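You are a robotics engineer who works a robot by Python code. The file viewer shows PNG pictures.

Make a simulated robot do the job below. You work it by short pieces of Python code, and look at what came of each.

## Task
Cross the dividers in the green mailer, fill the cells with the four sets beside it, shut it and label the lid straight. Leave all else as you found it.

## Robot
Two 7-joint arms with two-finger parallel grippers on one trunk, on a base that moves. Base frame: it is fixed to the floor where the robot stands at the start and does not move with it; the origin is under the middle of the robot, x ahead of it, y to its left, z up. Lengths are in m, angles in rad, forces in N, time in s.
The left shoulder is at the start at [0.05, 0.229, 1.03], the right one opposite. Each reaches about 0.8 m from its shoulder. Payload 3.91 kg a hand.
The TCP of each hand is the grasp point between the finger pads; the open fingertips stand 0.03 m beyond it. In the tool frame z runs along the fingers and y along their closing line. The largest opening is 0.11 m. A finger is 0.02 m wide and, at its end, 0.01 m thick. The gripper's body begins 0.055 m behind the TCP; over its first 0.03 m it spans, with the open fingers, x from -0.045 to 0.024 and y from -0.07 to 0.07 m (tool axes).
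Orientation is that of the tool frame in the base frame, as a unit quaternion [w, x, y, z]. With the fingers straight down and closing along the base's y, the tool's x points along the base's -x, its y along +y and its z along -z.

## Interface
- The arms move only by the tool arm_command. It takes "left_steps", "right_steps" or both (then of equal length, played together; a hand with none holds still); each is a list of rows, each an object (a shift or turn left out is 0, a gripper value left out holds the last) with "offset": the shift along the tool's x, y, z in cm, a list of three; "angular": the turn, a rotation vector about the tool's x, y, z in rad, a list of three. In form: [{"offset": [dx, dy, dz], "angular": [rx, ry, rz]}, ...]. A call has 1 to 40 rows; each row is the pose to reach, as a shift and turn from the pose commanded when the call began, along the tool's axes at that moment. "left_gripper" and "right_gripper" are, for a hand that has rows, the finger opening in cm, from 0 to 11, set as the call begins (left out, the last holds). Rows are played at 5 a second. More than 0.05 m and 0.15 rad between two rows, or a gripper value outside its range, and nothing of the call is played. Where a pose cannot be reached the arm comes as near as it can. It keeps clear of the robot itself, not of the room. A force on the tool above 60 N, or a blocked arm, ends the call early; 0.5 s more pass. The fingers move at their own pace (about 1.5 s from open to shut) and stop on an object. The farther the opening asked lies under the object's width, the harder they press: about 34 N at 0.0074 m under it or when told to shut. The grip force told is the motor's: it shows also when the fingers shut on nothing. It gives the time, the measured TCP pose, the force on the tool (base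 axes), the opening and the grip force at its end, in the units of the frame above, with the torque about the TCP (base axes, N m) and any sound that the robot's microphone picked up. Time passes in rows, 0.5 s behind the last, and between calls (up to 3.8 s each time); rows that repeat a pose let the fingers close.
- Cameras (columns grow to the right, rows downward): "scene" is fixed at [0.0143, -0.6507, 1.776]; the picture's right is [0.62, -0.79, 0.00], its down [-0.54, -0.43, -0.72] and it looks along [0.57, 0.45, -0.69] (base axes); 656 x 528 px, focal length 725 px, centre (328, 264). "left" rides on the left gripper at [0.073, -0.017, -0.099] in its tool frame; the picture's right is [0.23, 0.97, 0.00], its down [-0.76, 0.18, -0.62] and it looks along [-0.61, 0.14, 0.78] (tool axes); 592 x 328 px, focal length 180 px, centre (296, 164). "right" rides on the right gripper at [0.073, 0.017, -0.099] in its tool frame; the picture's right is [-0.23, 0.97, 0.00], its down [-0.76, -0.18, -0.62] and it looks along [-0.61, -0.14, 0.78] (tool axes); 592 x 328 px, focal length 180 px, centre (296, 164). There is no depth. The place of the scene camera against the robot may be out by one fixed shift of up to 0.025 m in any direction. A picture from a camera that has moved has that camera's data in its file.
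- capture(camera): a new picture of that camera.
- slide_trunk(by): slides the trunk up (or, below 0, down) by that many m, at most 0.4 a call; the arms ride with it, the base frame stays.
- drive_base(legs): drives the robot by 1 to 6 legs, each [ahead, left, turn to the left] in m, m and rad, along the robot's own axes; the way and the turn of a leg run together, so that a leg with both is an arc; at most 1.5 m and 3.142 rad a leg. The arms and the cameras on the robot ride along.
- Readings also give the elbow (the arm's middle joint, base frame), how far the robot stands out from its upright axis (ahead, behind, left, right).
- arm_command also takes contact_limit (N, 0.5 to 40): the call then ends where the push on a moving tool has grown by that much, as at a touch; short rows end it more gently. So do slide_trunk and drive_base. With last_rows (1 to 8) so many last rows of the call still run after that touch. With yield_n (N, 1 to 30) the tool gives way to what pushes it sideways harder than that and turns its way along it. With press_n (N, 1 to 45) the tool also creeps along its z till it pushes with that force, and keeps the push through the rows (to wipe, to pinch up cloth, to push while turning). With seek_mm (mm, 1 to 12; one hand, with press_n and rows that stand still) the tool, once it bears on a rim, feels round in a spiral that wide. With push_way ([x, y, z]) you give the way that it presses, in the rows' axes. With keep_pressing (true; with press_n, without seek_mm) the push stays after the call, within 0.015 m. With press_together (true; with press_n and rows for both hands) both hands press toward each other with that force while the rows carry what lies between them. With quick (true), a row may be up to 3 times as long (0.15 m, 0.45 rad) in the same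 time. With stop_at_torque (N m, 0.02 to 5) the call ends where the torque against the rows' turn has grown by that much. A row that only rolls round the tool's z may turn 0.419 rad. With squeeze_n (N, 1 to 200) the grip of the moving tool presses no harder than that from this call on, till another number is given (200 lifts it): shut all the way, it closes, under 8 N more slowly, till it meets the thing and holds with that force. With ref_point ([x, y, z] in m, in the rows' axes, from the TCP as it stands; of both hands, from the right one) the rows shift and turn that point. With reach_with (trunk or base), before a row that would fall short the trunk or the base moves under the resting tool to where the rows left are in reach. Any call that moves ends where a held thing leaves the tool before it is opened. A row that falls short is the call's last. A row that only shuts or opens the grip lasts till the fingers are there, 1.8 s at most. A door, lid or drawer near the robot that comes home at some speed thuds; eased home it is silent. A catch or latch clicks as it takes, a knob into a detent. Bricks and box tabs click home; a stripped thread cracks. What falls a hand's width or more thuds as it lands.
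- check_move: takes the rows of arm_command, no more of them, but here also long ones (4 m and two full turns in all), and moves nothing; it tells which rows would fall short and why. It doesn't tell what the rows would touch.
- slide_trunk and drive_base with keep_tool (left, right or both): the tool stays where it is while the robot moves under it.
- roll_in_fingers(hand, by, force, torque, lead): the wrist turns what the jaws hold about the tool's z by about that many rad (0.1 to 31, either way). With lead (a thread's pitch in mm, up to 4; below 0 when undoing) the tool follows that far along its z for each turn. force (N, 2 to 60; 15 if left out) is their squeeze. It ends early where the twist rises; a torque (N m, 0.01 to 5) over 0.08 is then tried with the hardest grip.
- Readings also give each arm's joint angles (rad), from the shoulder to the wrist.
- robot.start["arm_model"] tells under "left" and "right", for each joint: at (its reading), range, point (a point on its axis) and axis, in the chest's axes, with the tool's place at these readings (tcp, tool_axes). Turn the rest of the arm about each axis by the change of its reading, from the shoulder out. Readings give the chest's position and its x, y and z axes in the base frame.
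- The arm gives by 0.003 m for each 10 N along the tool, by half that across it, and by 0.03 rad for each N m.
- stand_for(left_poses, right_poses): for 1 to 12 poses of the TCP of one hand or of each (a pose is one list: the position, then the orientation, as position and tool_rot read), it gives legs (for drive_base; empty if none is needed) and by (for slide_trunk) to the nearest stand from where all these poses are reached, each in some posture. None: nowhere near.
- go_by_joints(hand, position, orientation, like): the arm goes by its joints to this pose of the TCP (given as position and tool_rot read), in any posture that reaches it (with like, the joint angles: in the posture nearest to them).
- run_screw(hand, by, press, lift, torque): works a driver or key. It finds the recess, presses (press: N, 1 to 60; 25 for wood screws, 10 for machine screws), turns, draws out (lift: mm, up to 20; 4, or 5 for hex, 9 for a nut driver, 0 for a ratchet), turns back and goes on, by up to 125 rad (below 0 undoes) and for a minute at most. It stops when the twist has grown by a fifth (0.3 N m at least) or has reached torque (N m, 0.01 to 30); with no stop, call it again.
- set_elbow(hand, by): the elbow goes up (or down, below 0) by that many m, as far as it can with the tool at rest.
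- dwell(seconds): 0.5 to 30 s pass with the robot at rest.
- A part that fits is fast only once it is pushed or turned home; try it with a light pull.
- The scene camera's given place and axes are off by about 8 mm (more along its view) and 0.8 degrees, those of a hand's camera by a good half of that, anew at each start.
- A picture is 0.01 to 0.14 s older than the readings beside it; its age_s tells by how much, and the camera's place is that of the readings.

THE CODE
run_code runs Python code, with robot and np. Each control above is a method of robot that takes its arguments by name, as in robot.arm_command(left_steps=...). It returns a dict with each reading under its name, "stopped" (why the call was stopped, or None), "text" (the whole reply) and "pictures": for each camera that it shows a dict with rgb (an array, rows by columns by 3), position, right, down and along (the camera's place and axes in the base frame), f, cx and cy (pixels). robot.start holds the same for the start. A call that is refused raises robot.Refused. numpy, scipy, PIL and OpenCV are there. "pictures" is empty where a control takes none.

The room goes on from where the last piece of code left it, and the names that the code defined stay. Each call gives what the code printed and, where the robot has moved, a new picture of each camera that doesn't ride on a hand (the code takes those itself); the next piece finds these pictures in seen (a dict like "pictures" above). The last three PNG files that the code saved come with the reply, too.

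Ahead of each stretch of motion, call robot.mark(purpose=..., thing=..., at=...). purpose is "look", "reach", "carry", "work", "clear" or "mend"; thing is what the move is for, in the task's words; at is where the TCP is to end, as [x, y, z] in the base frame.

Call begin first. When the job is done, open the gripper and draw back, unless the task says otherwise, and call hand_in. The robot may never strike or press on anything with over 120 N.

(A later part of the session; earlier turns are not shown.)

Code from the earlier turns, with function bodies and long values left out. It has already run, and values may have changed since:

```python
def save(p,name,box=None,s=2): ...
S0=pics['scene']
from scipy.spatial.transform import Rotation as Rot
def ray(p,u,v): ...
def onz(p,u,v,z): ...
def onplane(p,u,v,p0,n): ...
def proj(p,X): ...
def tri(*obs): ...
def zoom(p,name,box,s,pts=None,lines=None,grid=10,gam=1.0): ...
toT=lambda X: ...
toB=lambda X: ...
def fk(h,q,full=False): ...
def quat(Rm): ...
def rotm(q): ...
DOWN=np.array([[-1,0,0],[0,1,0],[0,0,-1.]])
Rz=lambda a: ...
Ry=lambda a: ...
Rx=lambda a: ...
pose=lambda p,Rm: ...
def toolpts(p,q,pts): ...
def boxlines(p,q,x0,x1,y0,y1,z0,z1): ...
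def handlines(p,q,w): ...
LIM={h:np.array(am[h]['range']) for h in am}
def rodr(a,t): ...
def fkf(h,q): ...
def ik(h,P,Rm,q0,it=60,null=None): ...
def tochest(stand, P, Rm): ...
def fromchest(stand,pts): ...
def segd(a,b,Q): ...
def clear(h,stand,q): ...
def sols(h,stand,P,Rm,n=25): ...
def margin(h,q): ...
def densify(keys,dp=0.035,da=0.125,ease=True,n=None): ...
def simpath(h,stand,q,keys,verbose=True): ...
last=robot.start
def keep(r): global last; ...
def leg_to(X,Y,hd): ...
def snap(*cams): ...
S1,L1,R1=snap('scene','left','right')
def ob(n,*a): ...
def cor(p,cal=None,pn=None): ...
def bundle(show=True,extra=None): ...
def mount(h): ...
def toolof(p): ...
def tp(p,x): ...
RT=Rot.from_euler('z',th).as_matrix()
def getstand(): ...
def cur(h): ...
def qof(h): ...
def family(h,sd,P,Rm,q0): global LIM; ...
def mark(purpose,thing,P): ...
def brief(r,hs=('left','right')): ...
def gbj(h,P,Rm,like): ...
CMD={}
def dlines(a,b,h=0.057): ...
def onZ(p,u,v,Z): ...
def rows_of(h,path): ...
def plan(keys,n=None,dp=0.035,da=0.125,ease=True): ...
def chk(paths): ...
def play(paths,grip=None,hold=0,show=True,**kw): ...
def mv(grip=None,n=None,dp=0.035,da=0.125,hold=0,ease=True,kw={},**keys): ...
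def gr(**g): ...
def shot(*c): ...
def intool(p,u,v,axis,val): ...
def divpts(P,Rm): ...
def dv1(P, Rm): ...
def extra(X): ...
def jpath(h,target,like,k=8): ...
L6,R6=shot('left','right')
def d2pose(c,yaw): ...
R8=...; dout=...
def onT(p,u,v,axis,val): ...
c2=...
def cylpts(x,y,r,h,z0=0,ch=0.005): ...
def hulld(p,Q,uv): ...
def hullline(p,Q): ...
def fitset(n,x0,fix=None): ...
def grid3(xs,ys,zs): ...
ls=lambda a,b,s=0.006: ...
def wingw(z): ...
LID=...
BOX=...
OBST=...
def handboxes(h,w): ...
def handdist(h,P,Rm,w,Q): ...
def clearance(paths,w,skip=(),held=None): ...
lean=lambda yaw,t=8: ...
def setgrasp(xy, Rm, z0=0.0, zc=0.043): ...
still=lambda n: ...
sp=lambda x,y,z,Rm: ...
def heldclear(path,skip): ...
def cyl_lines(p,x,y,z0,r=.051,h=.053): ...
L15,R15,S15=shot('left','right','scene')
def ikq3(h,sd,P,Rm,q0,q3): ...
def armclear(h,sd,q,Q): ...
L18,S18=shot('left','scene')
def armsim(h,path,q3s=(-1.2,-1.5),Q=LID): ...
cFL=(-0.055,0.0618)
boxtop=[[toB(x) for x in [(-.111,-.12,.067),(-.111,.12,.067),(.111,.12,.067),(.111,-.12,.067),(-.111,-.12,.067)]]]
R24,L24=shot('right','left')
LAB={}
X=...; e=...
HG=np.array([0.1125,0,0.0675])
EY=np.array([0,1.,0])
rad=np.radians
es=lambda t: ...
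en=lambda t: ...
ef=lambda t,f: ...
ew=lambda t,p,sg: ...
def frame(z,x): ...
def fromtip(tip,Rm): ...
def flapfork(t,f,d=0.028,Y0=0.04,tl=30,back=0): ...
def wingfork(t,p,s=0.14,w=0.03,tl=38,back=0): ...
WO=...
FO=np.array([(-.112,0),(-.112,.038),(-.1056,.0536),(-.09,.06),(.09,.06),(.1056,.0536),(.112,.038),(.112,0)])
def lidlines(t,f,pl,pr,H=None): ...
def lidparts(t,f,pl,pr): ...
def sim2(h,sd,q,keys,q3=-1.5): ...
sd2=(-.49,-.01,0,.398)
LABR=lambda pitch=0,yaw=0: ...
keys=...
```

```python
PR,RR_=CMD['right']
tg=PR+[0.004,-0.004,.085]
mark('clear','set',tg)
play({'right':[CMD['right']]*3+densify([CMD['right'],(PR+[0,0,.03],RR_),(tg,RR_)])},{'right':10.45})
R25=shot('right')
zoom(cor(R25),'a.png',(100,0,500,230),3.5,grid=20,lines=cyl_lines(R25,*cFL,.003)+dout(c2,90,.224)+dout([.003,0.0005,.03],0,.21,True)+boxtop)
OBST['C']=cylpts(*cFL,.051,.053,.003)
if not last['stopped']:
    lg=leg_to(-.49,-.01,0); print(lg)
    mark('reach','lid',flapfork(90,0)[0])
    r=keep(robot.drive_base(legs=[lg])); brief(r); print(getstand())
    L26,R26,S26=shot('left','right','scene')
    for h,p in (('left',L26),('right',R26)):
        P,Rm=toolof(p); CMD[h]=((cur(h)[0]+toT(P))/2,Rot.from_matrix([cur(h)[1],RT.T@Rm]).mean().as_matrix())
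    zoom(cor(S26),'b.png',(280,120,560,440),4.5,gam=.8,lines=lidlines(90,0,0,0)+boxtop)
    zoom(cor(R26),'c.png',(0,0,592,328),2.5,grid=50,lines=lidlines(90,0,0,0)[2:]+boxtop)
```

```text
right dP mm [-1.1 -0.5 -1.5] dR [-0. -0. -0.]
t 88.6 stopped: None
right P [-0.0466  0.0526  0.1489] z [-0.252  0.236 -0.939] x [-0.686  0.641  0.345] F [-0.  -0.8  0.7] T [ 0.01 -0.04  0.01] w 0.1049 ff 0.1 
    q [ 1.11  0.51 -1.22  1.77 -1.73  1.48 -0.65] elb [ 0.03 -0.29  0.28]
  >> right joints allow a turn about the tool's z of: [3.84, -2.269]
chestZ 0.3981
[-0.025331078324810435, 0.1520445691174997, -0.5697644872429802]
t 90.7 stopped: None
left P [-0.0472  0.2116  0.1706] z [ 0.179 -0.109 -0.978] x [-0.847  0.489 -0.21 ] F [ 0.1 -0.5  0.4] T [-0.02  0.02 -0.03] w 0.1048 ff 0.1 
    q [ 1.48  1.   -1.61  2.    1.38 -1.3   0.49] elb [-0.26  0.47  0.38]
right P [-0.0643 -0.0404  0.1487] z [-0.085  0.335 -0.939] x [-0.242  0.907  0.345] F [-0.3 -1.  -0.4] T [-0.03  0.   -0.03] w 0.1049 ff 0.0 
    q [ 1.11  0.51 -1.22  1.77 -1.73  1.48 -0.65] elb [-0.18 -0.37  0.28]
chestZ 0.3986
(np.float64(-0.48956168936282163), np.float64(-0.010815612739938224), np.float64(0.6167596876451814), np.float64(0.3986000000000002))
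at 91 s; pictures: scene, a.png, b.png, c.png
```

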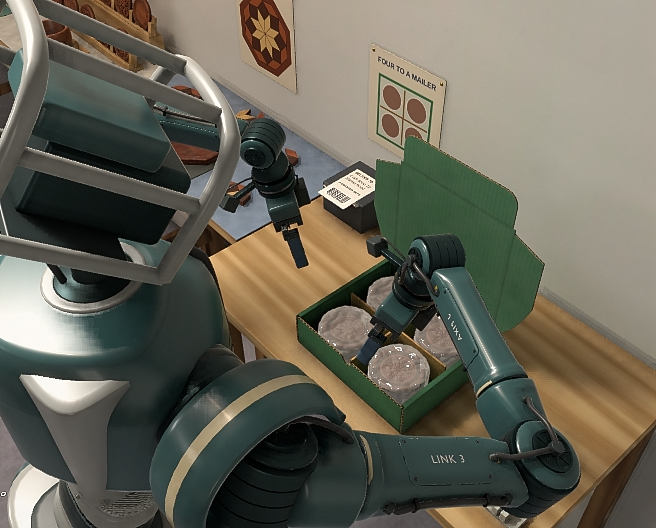

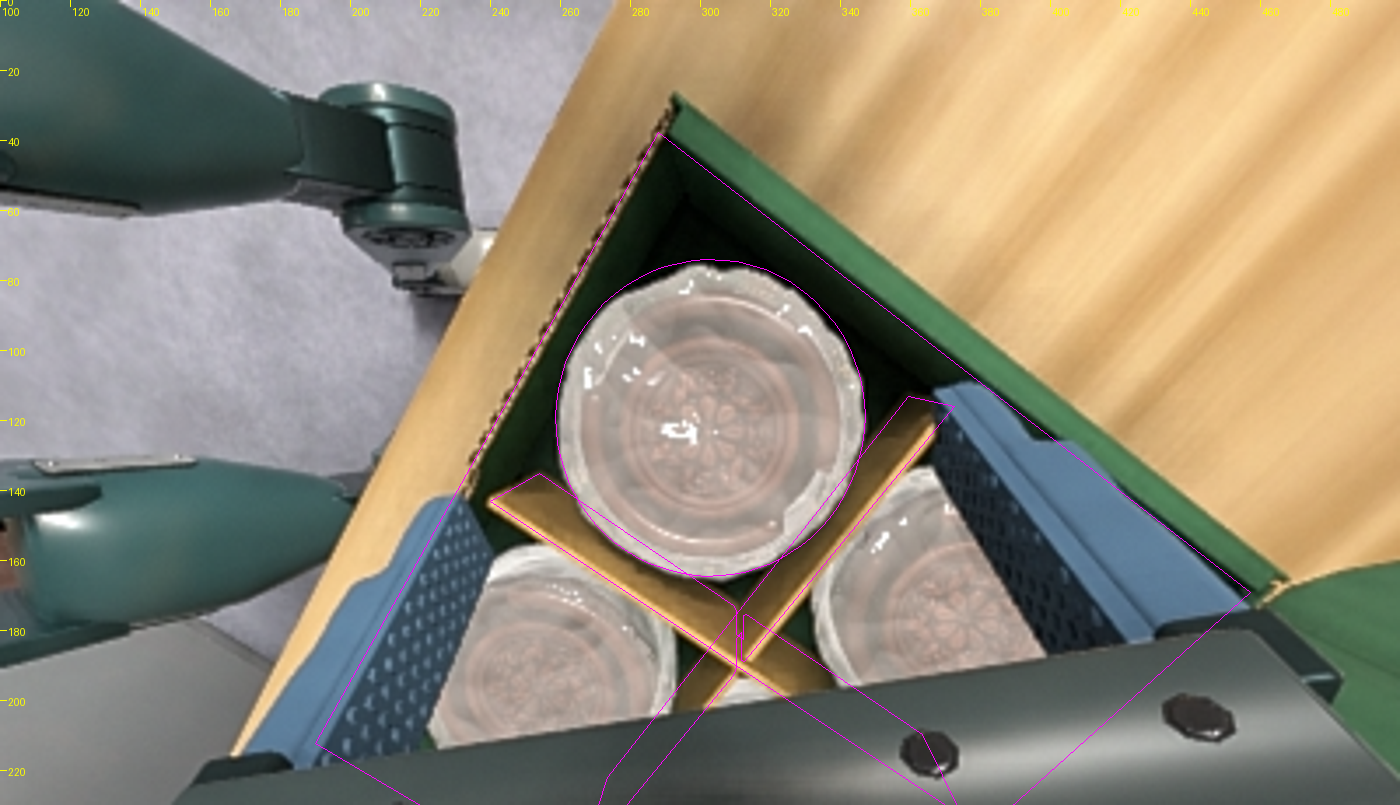

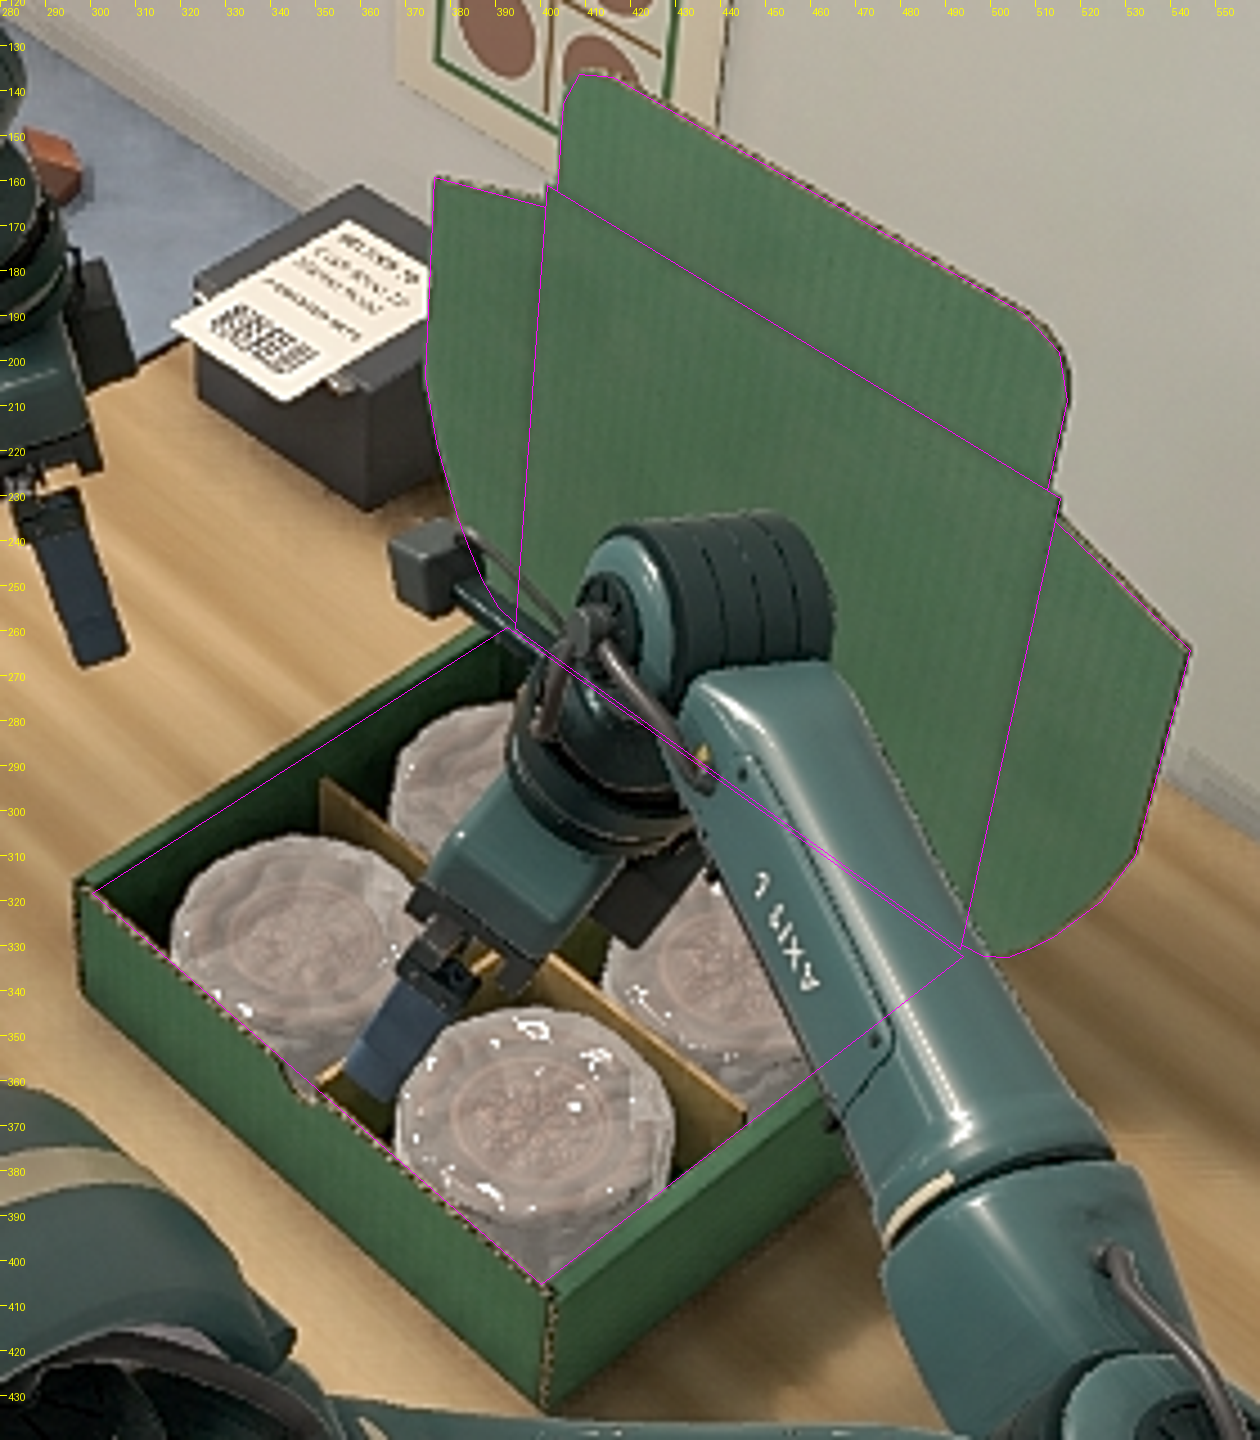

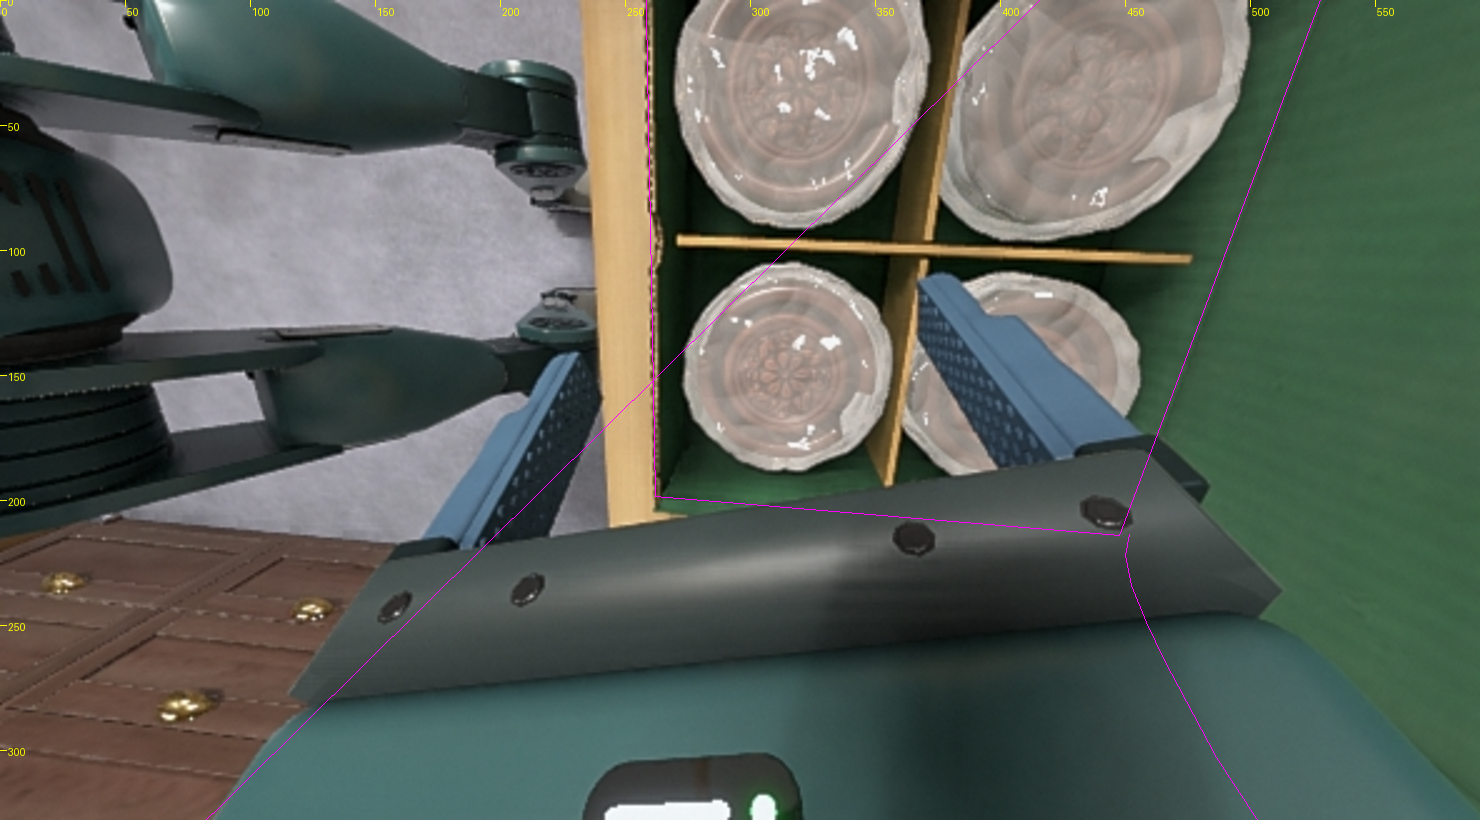

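```python
RP=lean(-90,-50)
def pusher(t,p,s=0.145,w=0.042,gap=0.0):
    e=ew(t,p,-1); nrm=np.sin(rad(p))*-EY-np.cos(rad(p))*en(t)
    c=HG+s*es(t)-0.1173*EY+w*e+(0.0015+gap)*nrm
    k=min(1,max(0,(90-t)/20))   # once folded and swinging, centre the tip on the point
    return fromtip(c+np.array([0.0105*(1-k)+0.006*k,-0.0062,-0.0077]),RP)
sd=getstand()
P0r=pusher(90,0,gap=0.008)
pp=plan(dict(left=[(np.array([0.0,.19,.31]),Rz(-55)@Ry(-20)@DOWN),(np.array([.075,.10,.405]),Rz(-82)@Ry(-28)@DOWN),flapfork(90,0,back=.05),flapfork(90,0)],
             right=[(np.array([-.01,-.19,.20]),lean(-84,-32)),(np.array([.10,-.255,.235]),lean(-90,-47)),(P0r[0]+[0.002,-.04,.01],RP),P0r]))
r=chk(pp); clearance(pp,{'left':.03,'right':.0})
for h in pp: print(h,[round(1000*handdist(h,P,Rm,{'left':.03,'right':.0}[h],LID)) for P,Rm in pp[h]])
armsim('right',pp['right'],(-1.3,)); armsim('left',pp['left'],(-1.5,))
```

```text
check 13 rows: every row is in reach
left clear mm(row): {'lid': (15.0, 12)}
right clear mm(row): {'lid': (4.0, 13)}
left [125, 121, 109, 93, 81, 77, 51, 34, 24, 17, 16, 15, 15]
right [104, 101, 92, 85, 74, 64, 65, 62, 51, 45, 23, 11, 4]
-1.3 [123, 126, 131, 135, 143, 155, 170, 186, 199, 199, 179, 154, 141]
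-1.5 [191, 192, 196, 200, 204, 207, 209, 209, 201, 181, 163, 137, 122]
at 91 s; pictures: scene
```

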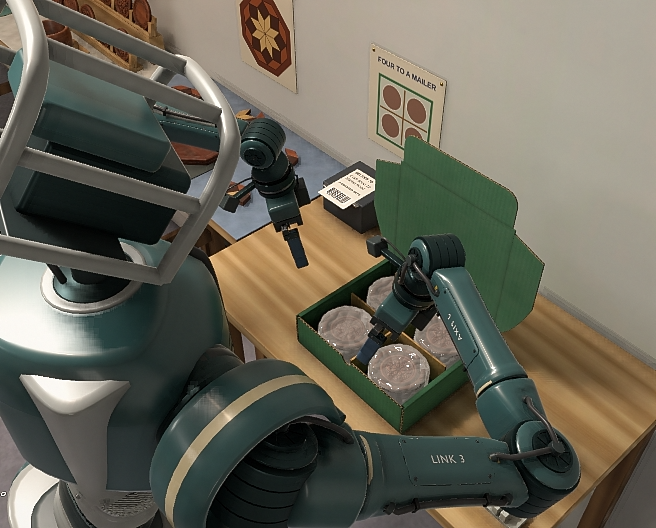

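```python
P0r=pusher(90,0,gap=0.012)
pp=plan(dict(left=[(np.array([0.0,.19,.31]),Rz(-55)@Ry(-20)@DOWN),(np.array([.08,.10,.41]),Rz(-84)@Ry(-28)@DOWN),flapfork(90,0,back=.05),flapfork(90,0)],
             right=[(np.array([-.01,-.19,.20]),lean(-84,-32)),(np.array([.10,-.255,.235]),lean(-90,-47)),(P0r[0]+[0.002,-.04,.01],RP),P0r]),dp=.028,da=.11)
mark('reach','tuck flap of the lid',flapfork(90,0)[0])
play(pp,{'left':2.6,'right':0})
L27,R27,S27=shot('left','right','scene')
zoom(cor(L27),'a.png',(0,0,592,328),2.5,grid=50,lines=lidlines(90,0,0,0)[1:3])
zoom(cor(R27),'b.png',(0,0,592,328),2.5,grid=50,lines=lidlines(90,0,0,0)[3:])
```

```text
left dP mm [0.2 0.2 0.8] dR [-0.001 -0.003 -0.001]
right dP mm [-2.8  0.   0. ] dR [-0.002  0.002 -0.002]
t 94.3 stopped: None
left P [0.1127 0.0552 0.3443] z [ 0.002 -0.501 -0.866] x [ 0.002  0.866 -0.501] F [-0.1 -0.1  0.2] T [ 0.03  0.03 -0.01] w 0.0261 ff 0.1 
    q [ 1.66  0.27 -1.32  0.86  1.9  -1.54 -0.96] elb [-0.14  0.29  0.43]
right P [ 0.1337 -0.1885  0.2241] z [ 0.     0.765 -0.644] x [0.003 0.644 0.765] F [-0.5  0.3 -0.8] T [-0.01  0.02 -0.01] w 0.0 ff 26.6 
    q [ 1.25  0.48 -0.91  0.76 -1.28  1.53 -1.37] elb [-0.17 -0.37  0.32]
  >> left joints allow a turn about the tool's z of: [1.92, -4.014]
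  >> right joints allow a turn about the tool's z of: [4.363, -1.571]
chestZ 0.3986
at 94 s; pictures: scene, a.png, b.png
```

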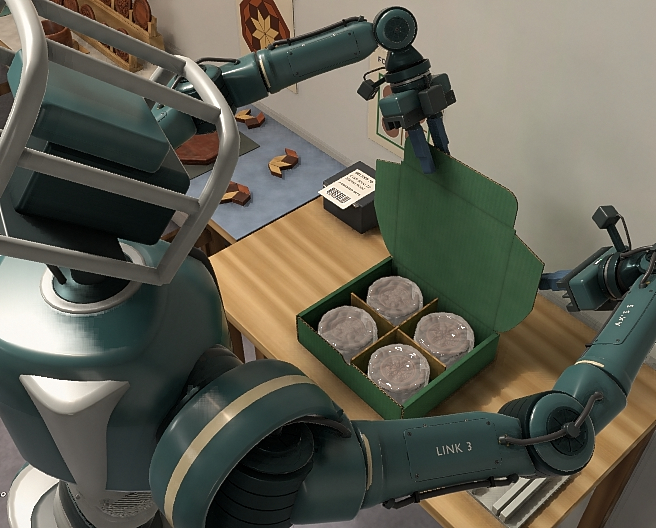

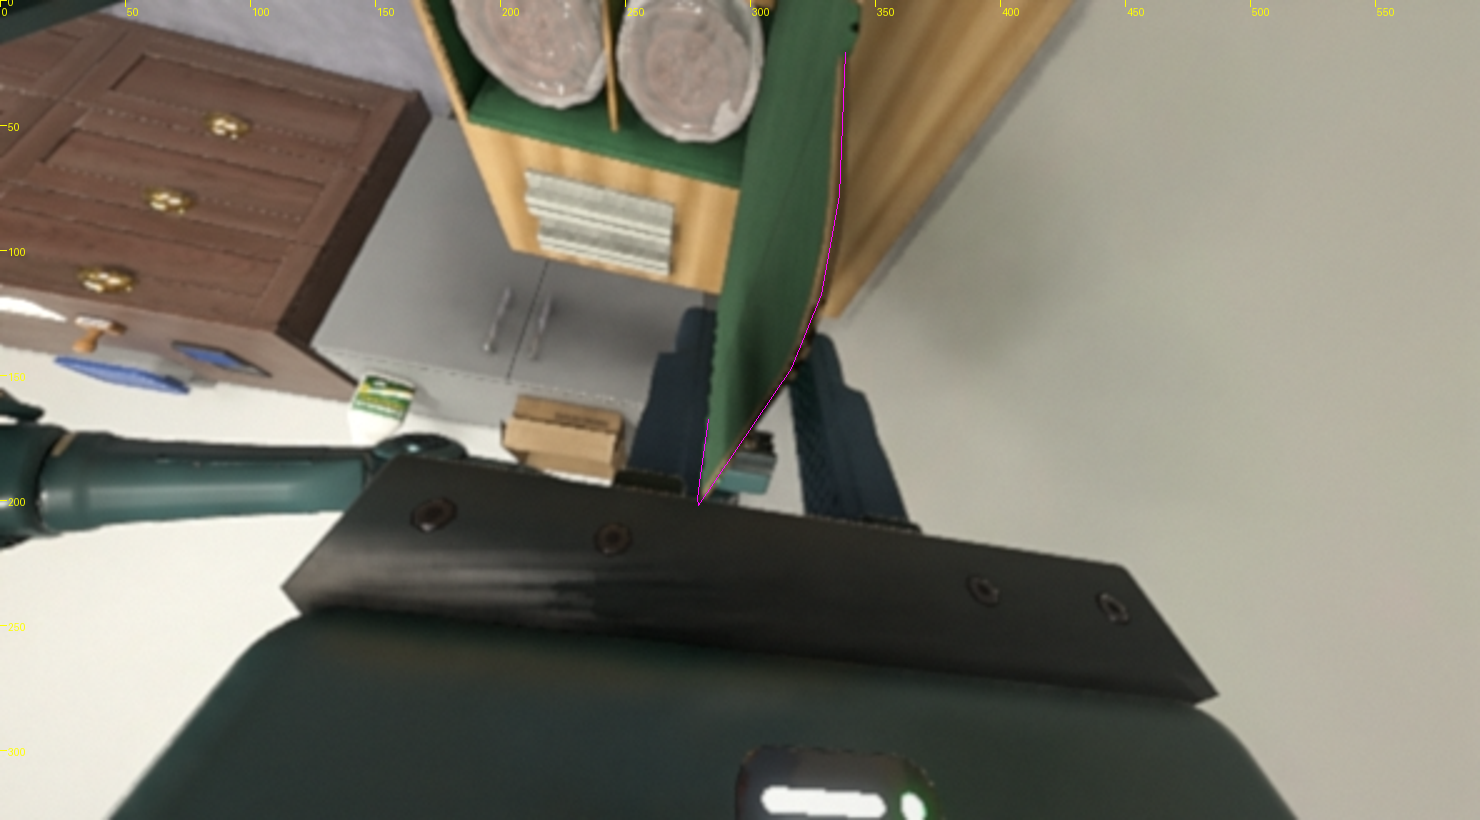

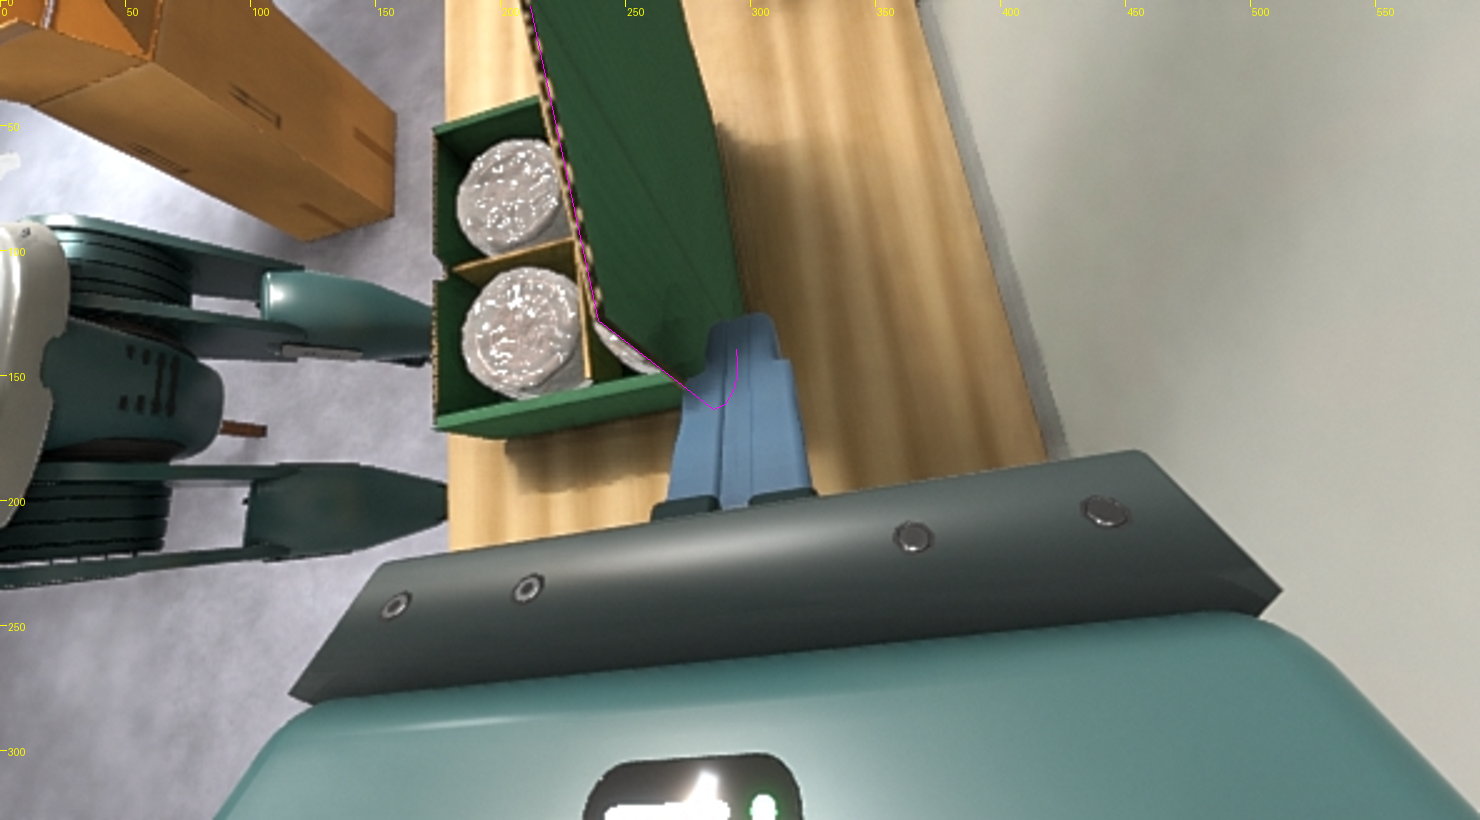

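```python
CMD['right']=(CMD['right'][0]+[-.002,0,0],CMD['right'][1])
def arc(f,a,b,n):
    w=np.ones(n); w[0]=.55; w[-1]=.45
    return [f(a+(b-a)*u) for u in np.cumsum(w)/w.sum()]
p={'left':[CMD['left']]*2+arc(lambda f:flapfork(90,f),0,110,16)}
r=chk(p)
if 'every row' in r['text']:
    mark('work','tuck flap of the lid',flapfork(90,110)[0])
    play(p,{'left':0.5},contact_limit=12)
    L28,R28,S28=shot('left','right','scene')
    zoom(cor(L28),'a.png',(0,0,592,328),2.5,grid=50,lines=lidlines(90,110,0,0)[1:3])
    zoom(cor(S28),'b.png',(300,120,560,350),5.5,gam=.8,lines=lidlines(90,110,0,0))
    zoom(cor(R28),'c.png',(0,0,592,328),2.5,grid=50,lines=lidlines(90,0,0,0)[3:])
```

```text
check 18 rows: every row is in reach
left resync
left dP mm [-5.  -0.5 20.6] dR [ 0.001  0.339 -0.005]
t 99.3 stopped: stopped in row 16 (left hand): the held thing left the tool; the commanded pose is now the measured one
left P [0.0568 0.0545 0.2916] z [ 0.863 -0.504  0.009] x [0.504 0.863 0.005] F [-1.4  0.3  2.8] T [ 0.    0.09 -0.05] w 0.0052 ff 2.1 
    q [ 1.    0.75 -1.26  2.01 -0.33 -0.64 -0.13] elb [-0.24  0.42  0.28]
  >> left joints allow a turn about the tool's z of: [4.014, -3.665]
  >> stopped in row 16 (left hand): the held thing left the tool; the commanded pose is now the measured one
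chestZ 0.3998
at 99 s; pictures: scene, a.png, b.png, c.png
```

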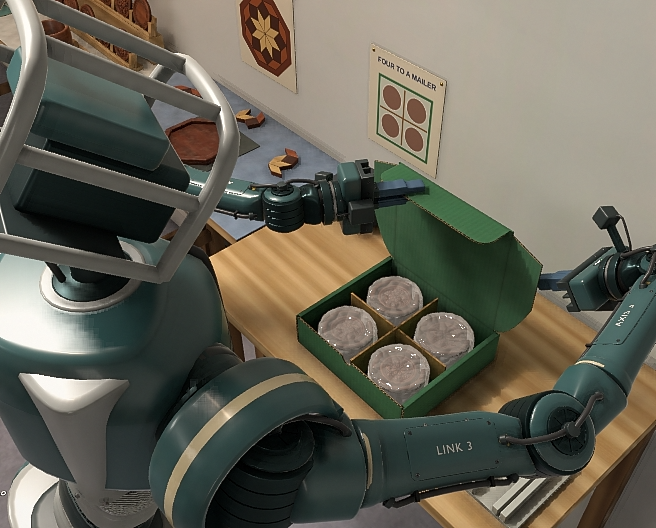

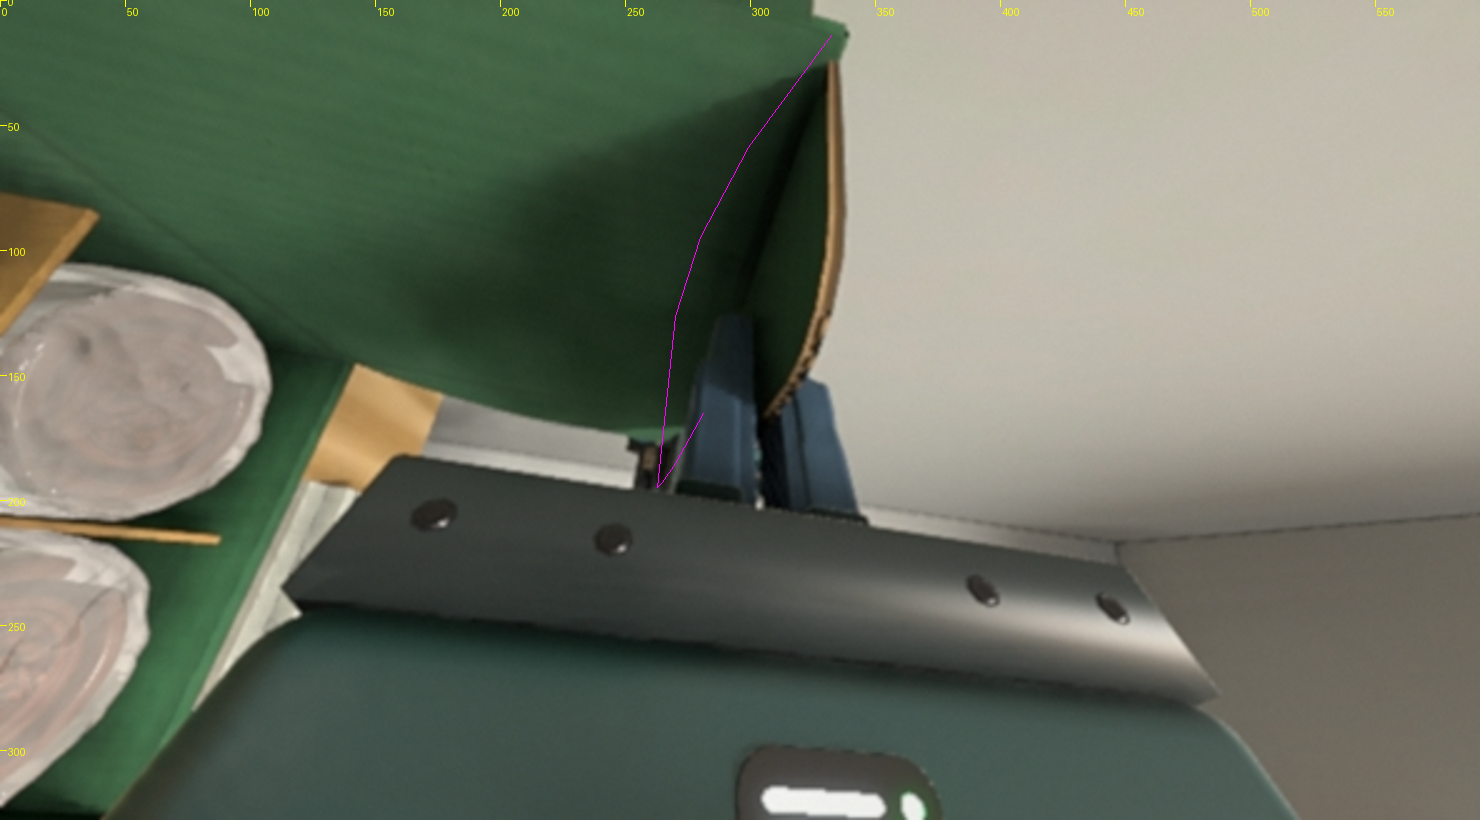

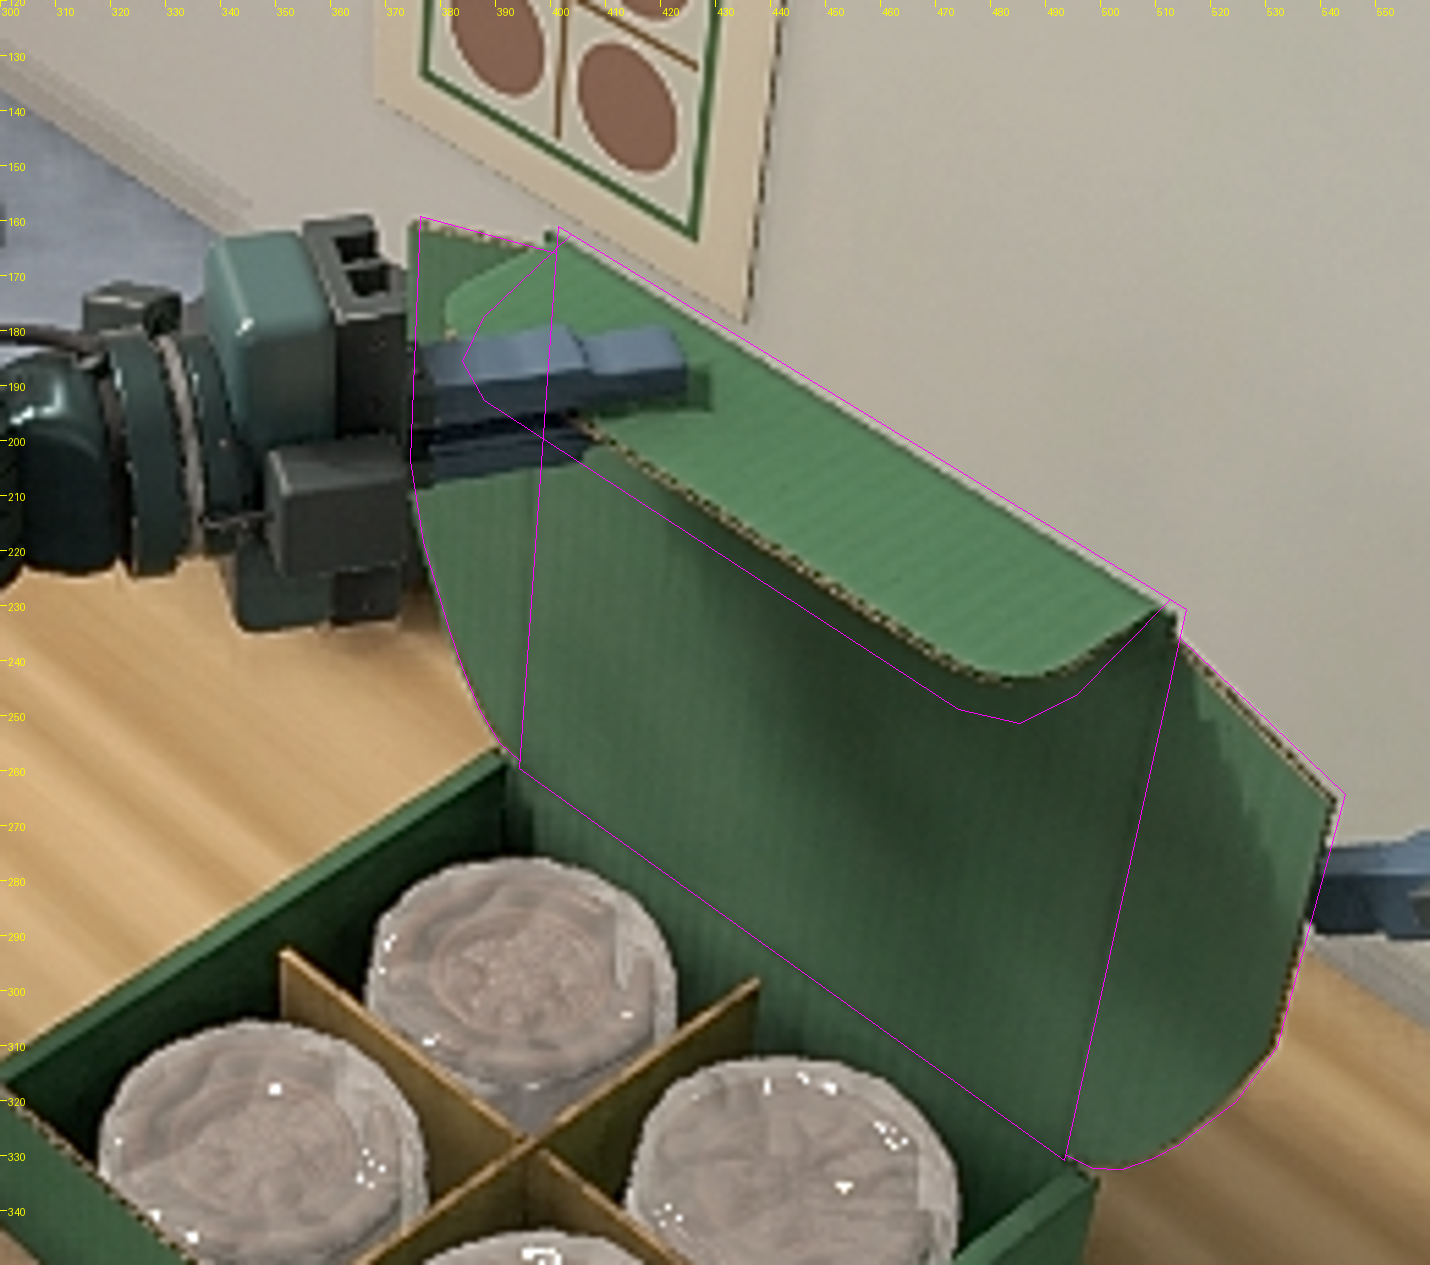

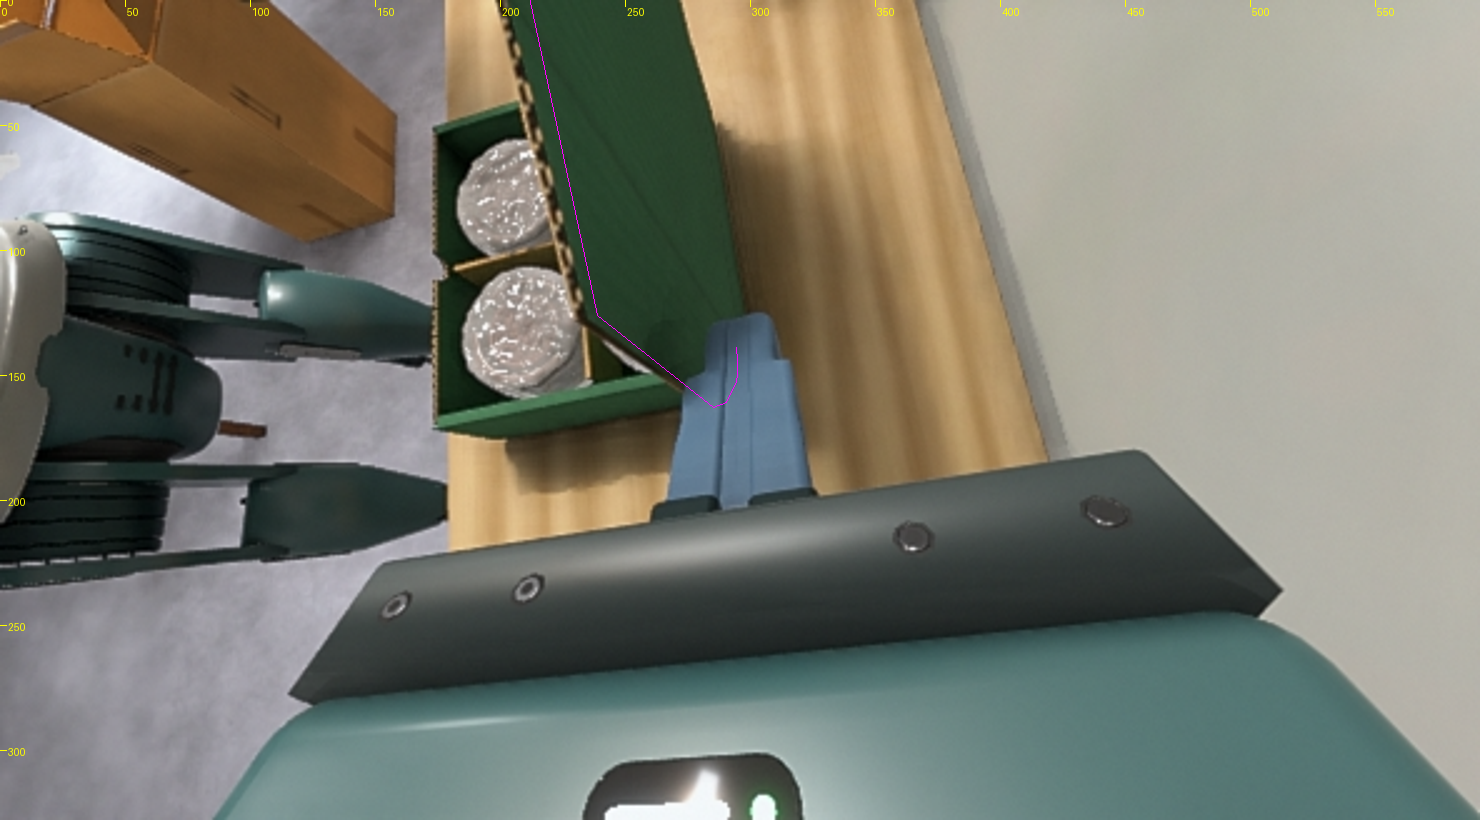

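```python
play({'left':arc(lambda f:flapfork(90,f),90.6,112,5)})
L29,S29=shot('left','scene')
if not last['stopped']:
    gr(left=5.5)
L30,S30,R30=shot('left','scene','right')
zoom(cor(L29),'a.png',(150,0,450,230),4,grid=20,gam=.7,lines=lidlines(89,109,0,0)[1:3])
zoom(cor(L30),'b.png',(150,0,450,230),4,grid=20,gam=.7,lines=lidlines(89,90,0,0)[1:3])
zoom(cor(S30),'c.png',(300,120,560,350),5.5,gam=.8,lines=lidlines(89,90,0,0))
```

```text
left dP mm [-0.   0.8  1.4] dR [ 0.003 -0.003  0.002]
t 100.8 stopped: None
left P [0.0624 0.0558 0.2707] z [ 0.803 -0.5    0.326] x [0.461 0.866 0.191] F [-1.  -0.5  3.1] T [-0.02  0.04 -0.02] w 0.0051 ff 2.2 
    q [ 0.65  0.61 -1.02  1.81 -1.33 -0.45  0.32] elb [-0.28  0.38  0.2 ]
  >> left joints allow a turn about the tool's z of: [3.491, -5.934]
chestZ 0.4011
left dP mm [0.4 1.8 0.1] dR [ 0.004 -0.005  0.001]
t 101.8 stopped: None
left P [0.0628 0.0568 0.2694] z [ 0.802 -0.501  0.326] x [0.462 0.866 0.193] F [ 0.  -1.1  2.6] T [-0.01  0.01  0.02] w 0.0558 ff 0.3 
    q [ 0.64  0.6  -1.01  1.8  -1.34 -0.44  0.34] elb [-0.28  0.38  0.19]
  >> left_mean force: [-0.42, -0.94, 2.09]
  >> right_mean force: [-0.11, 0.36, -0.15]
  >> left joints allow a turn about the tool's z of: [3.491, -5.934]
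chestZ 0.4011
at 102 s; pictures: scene, a.png, b.png, c.png
```

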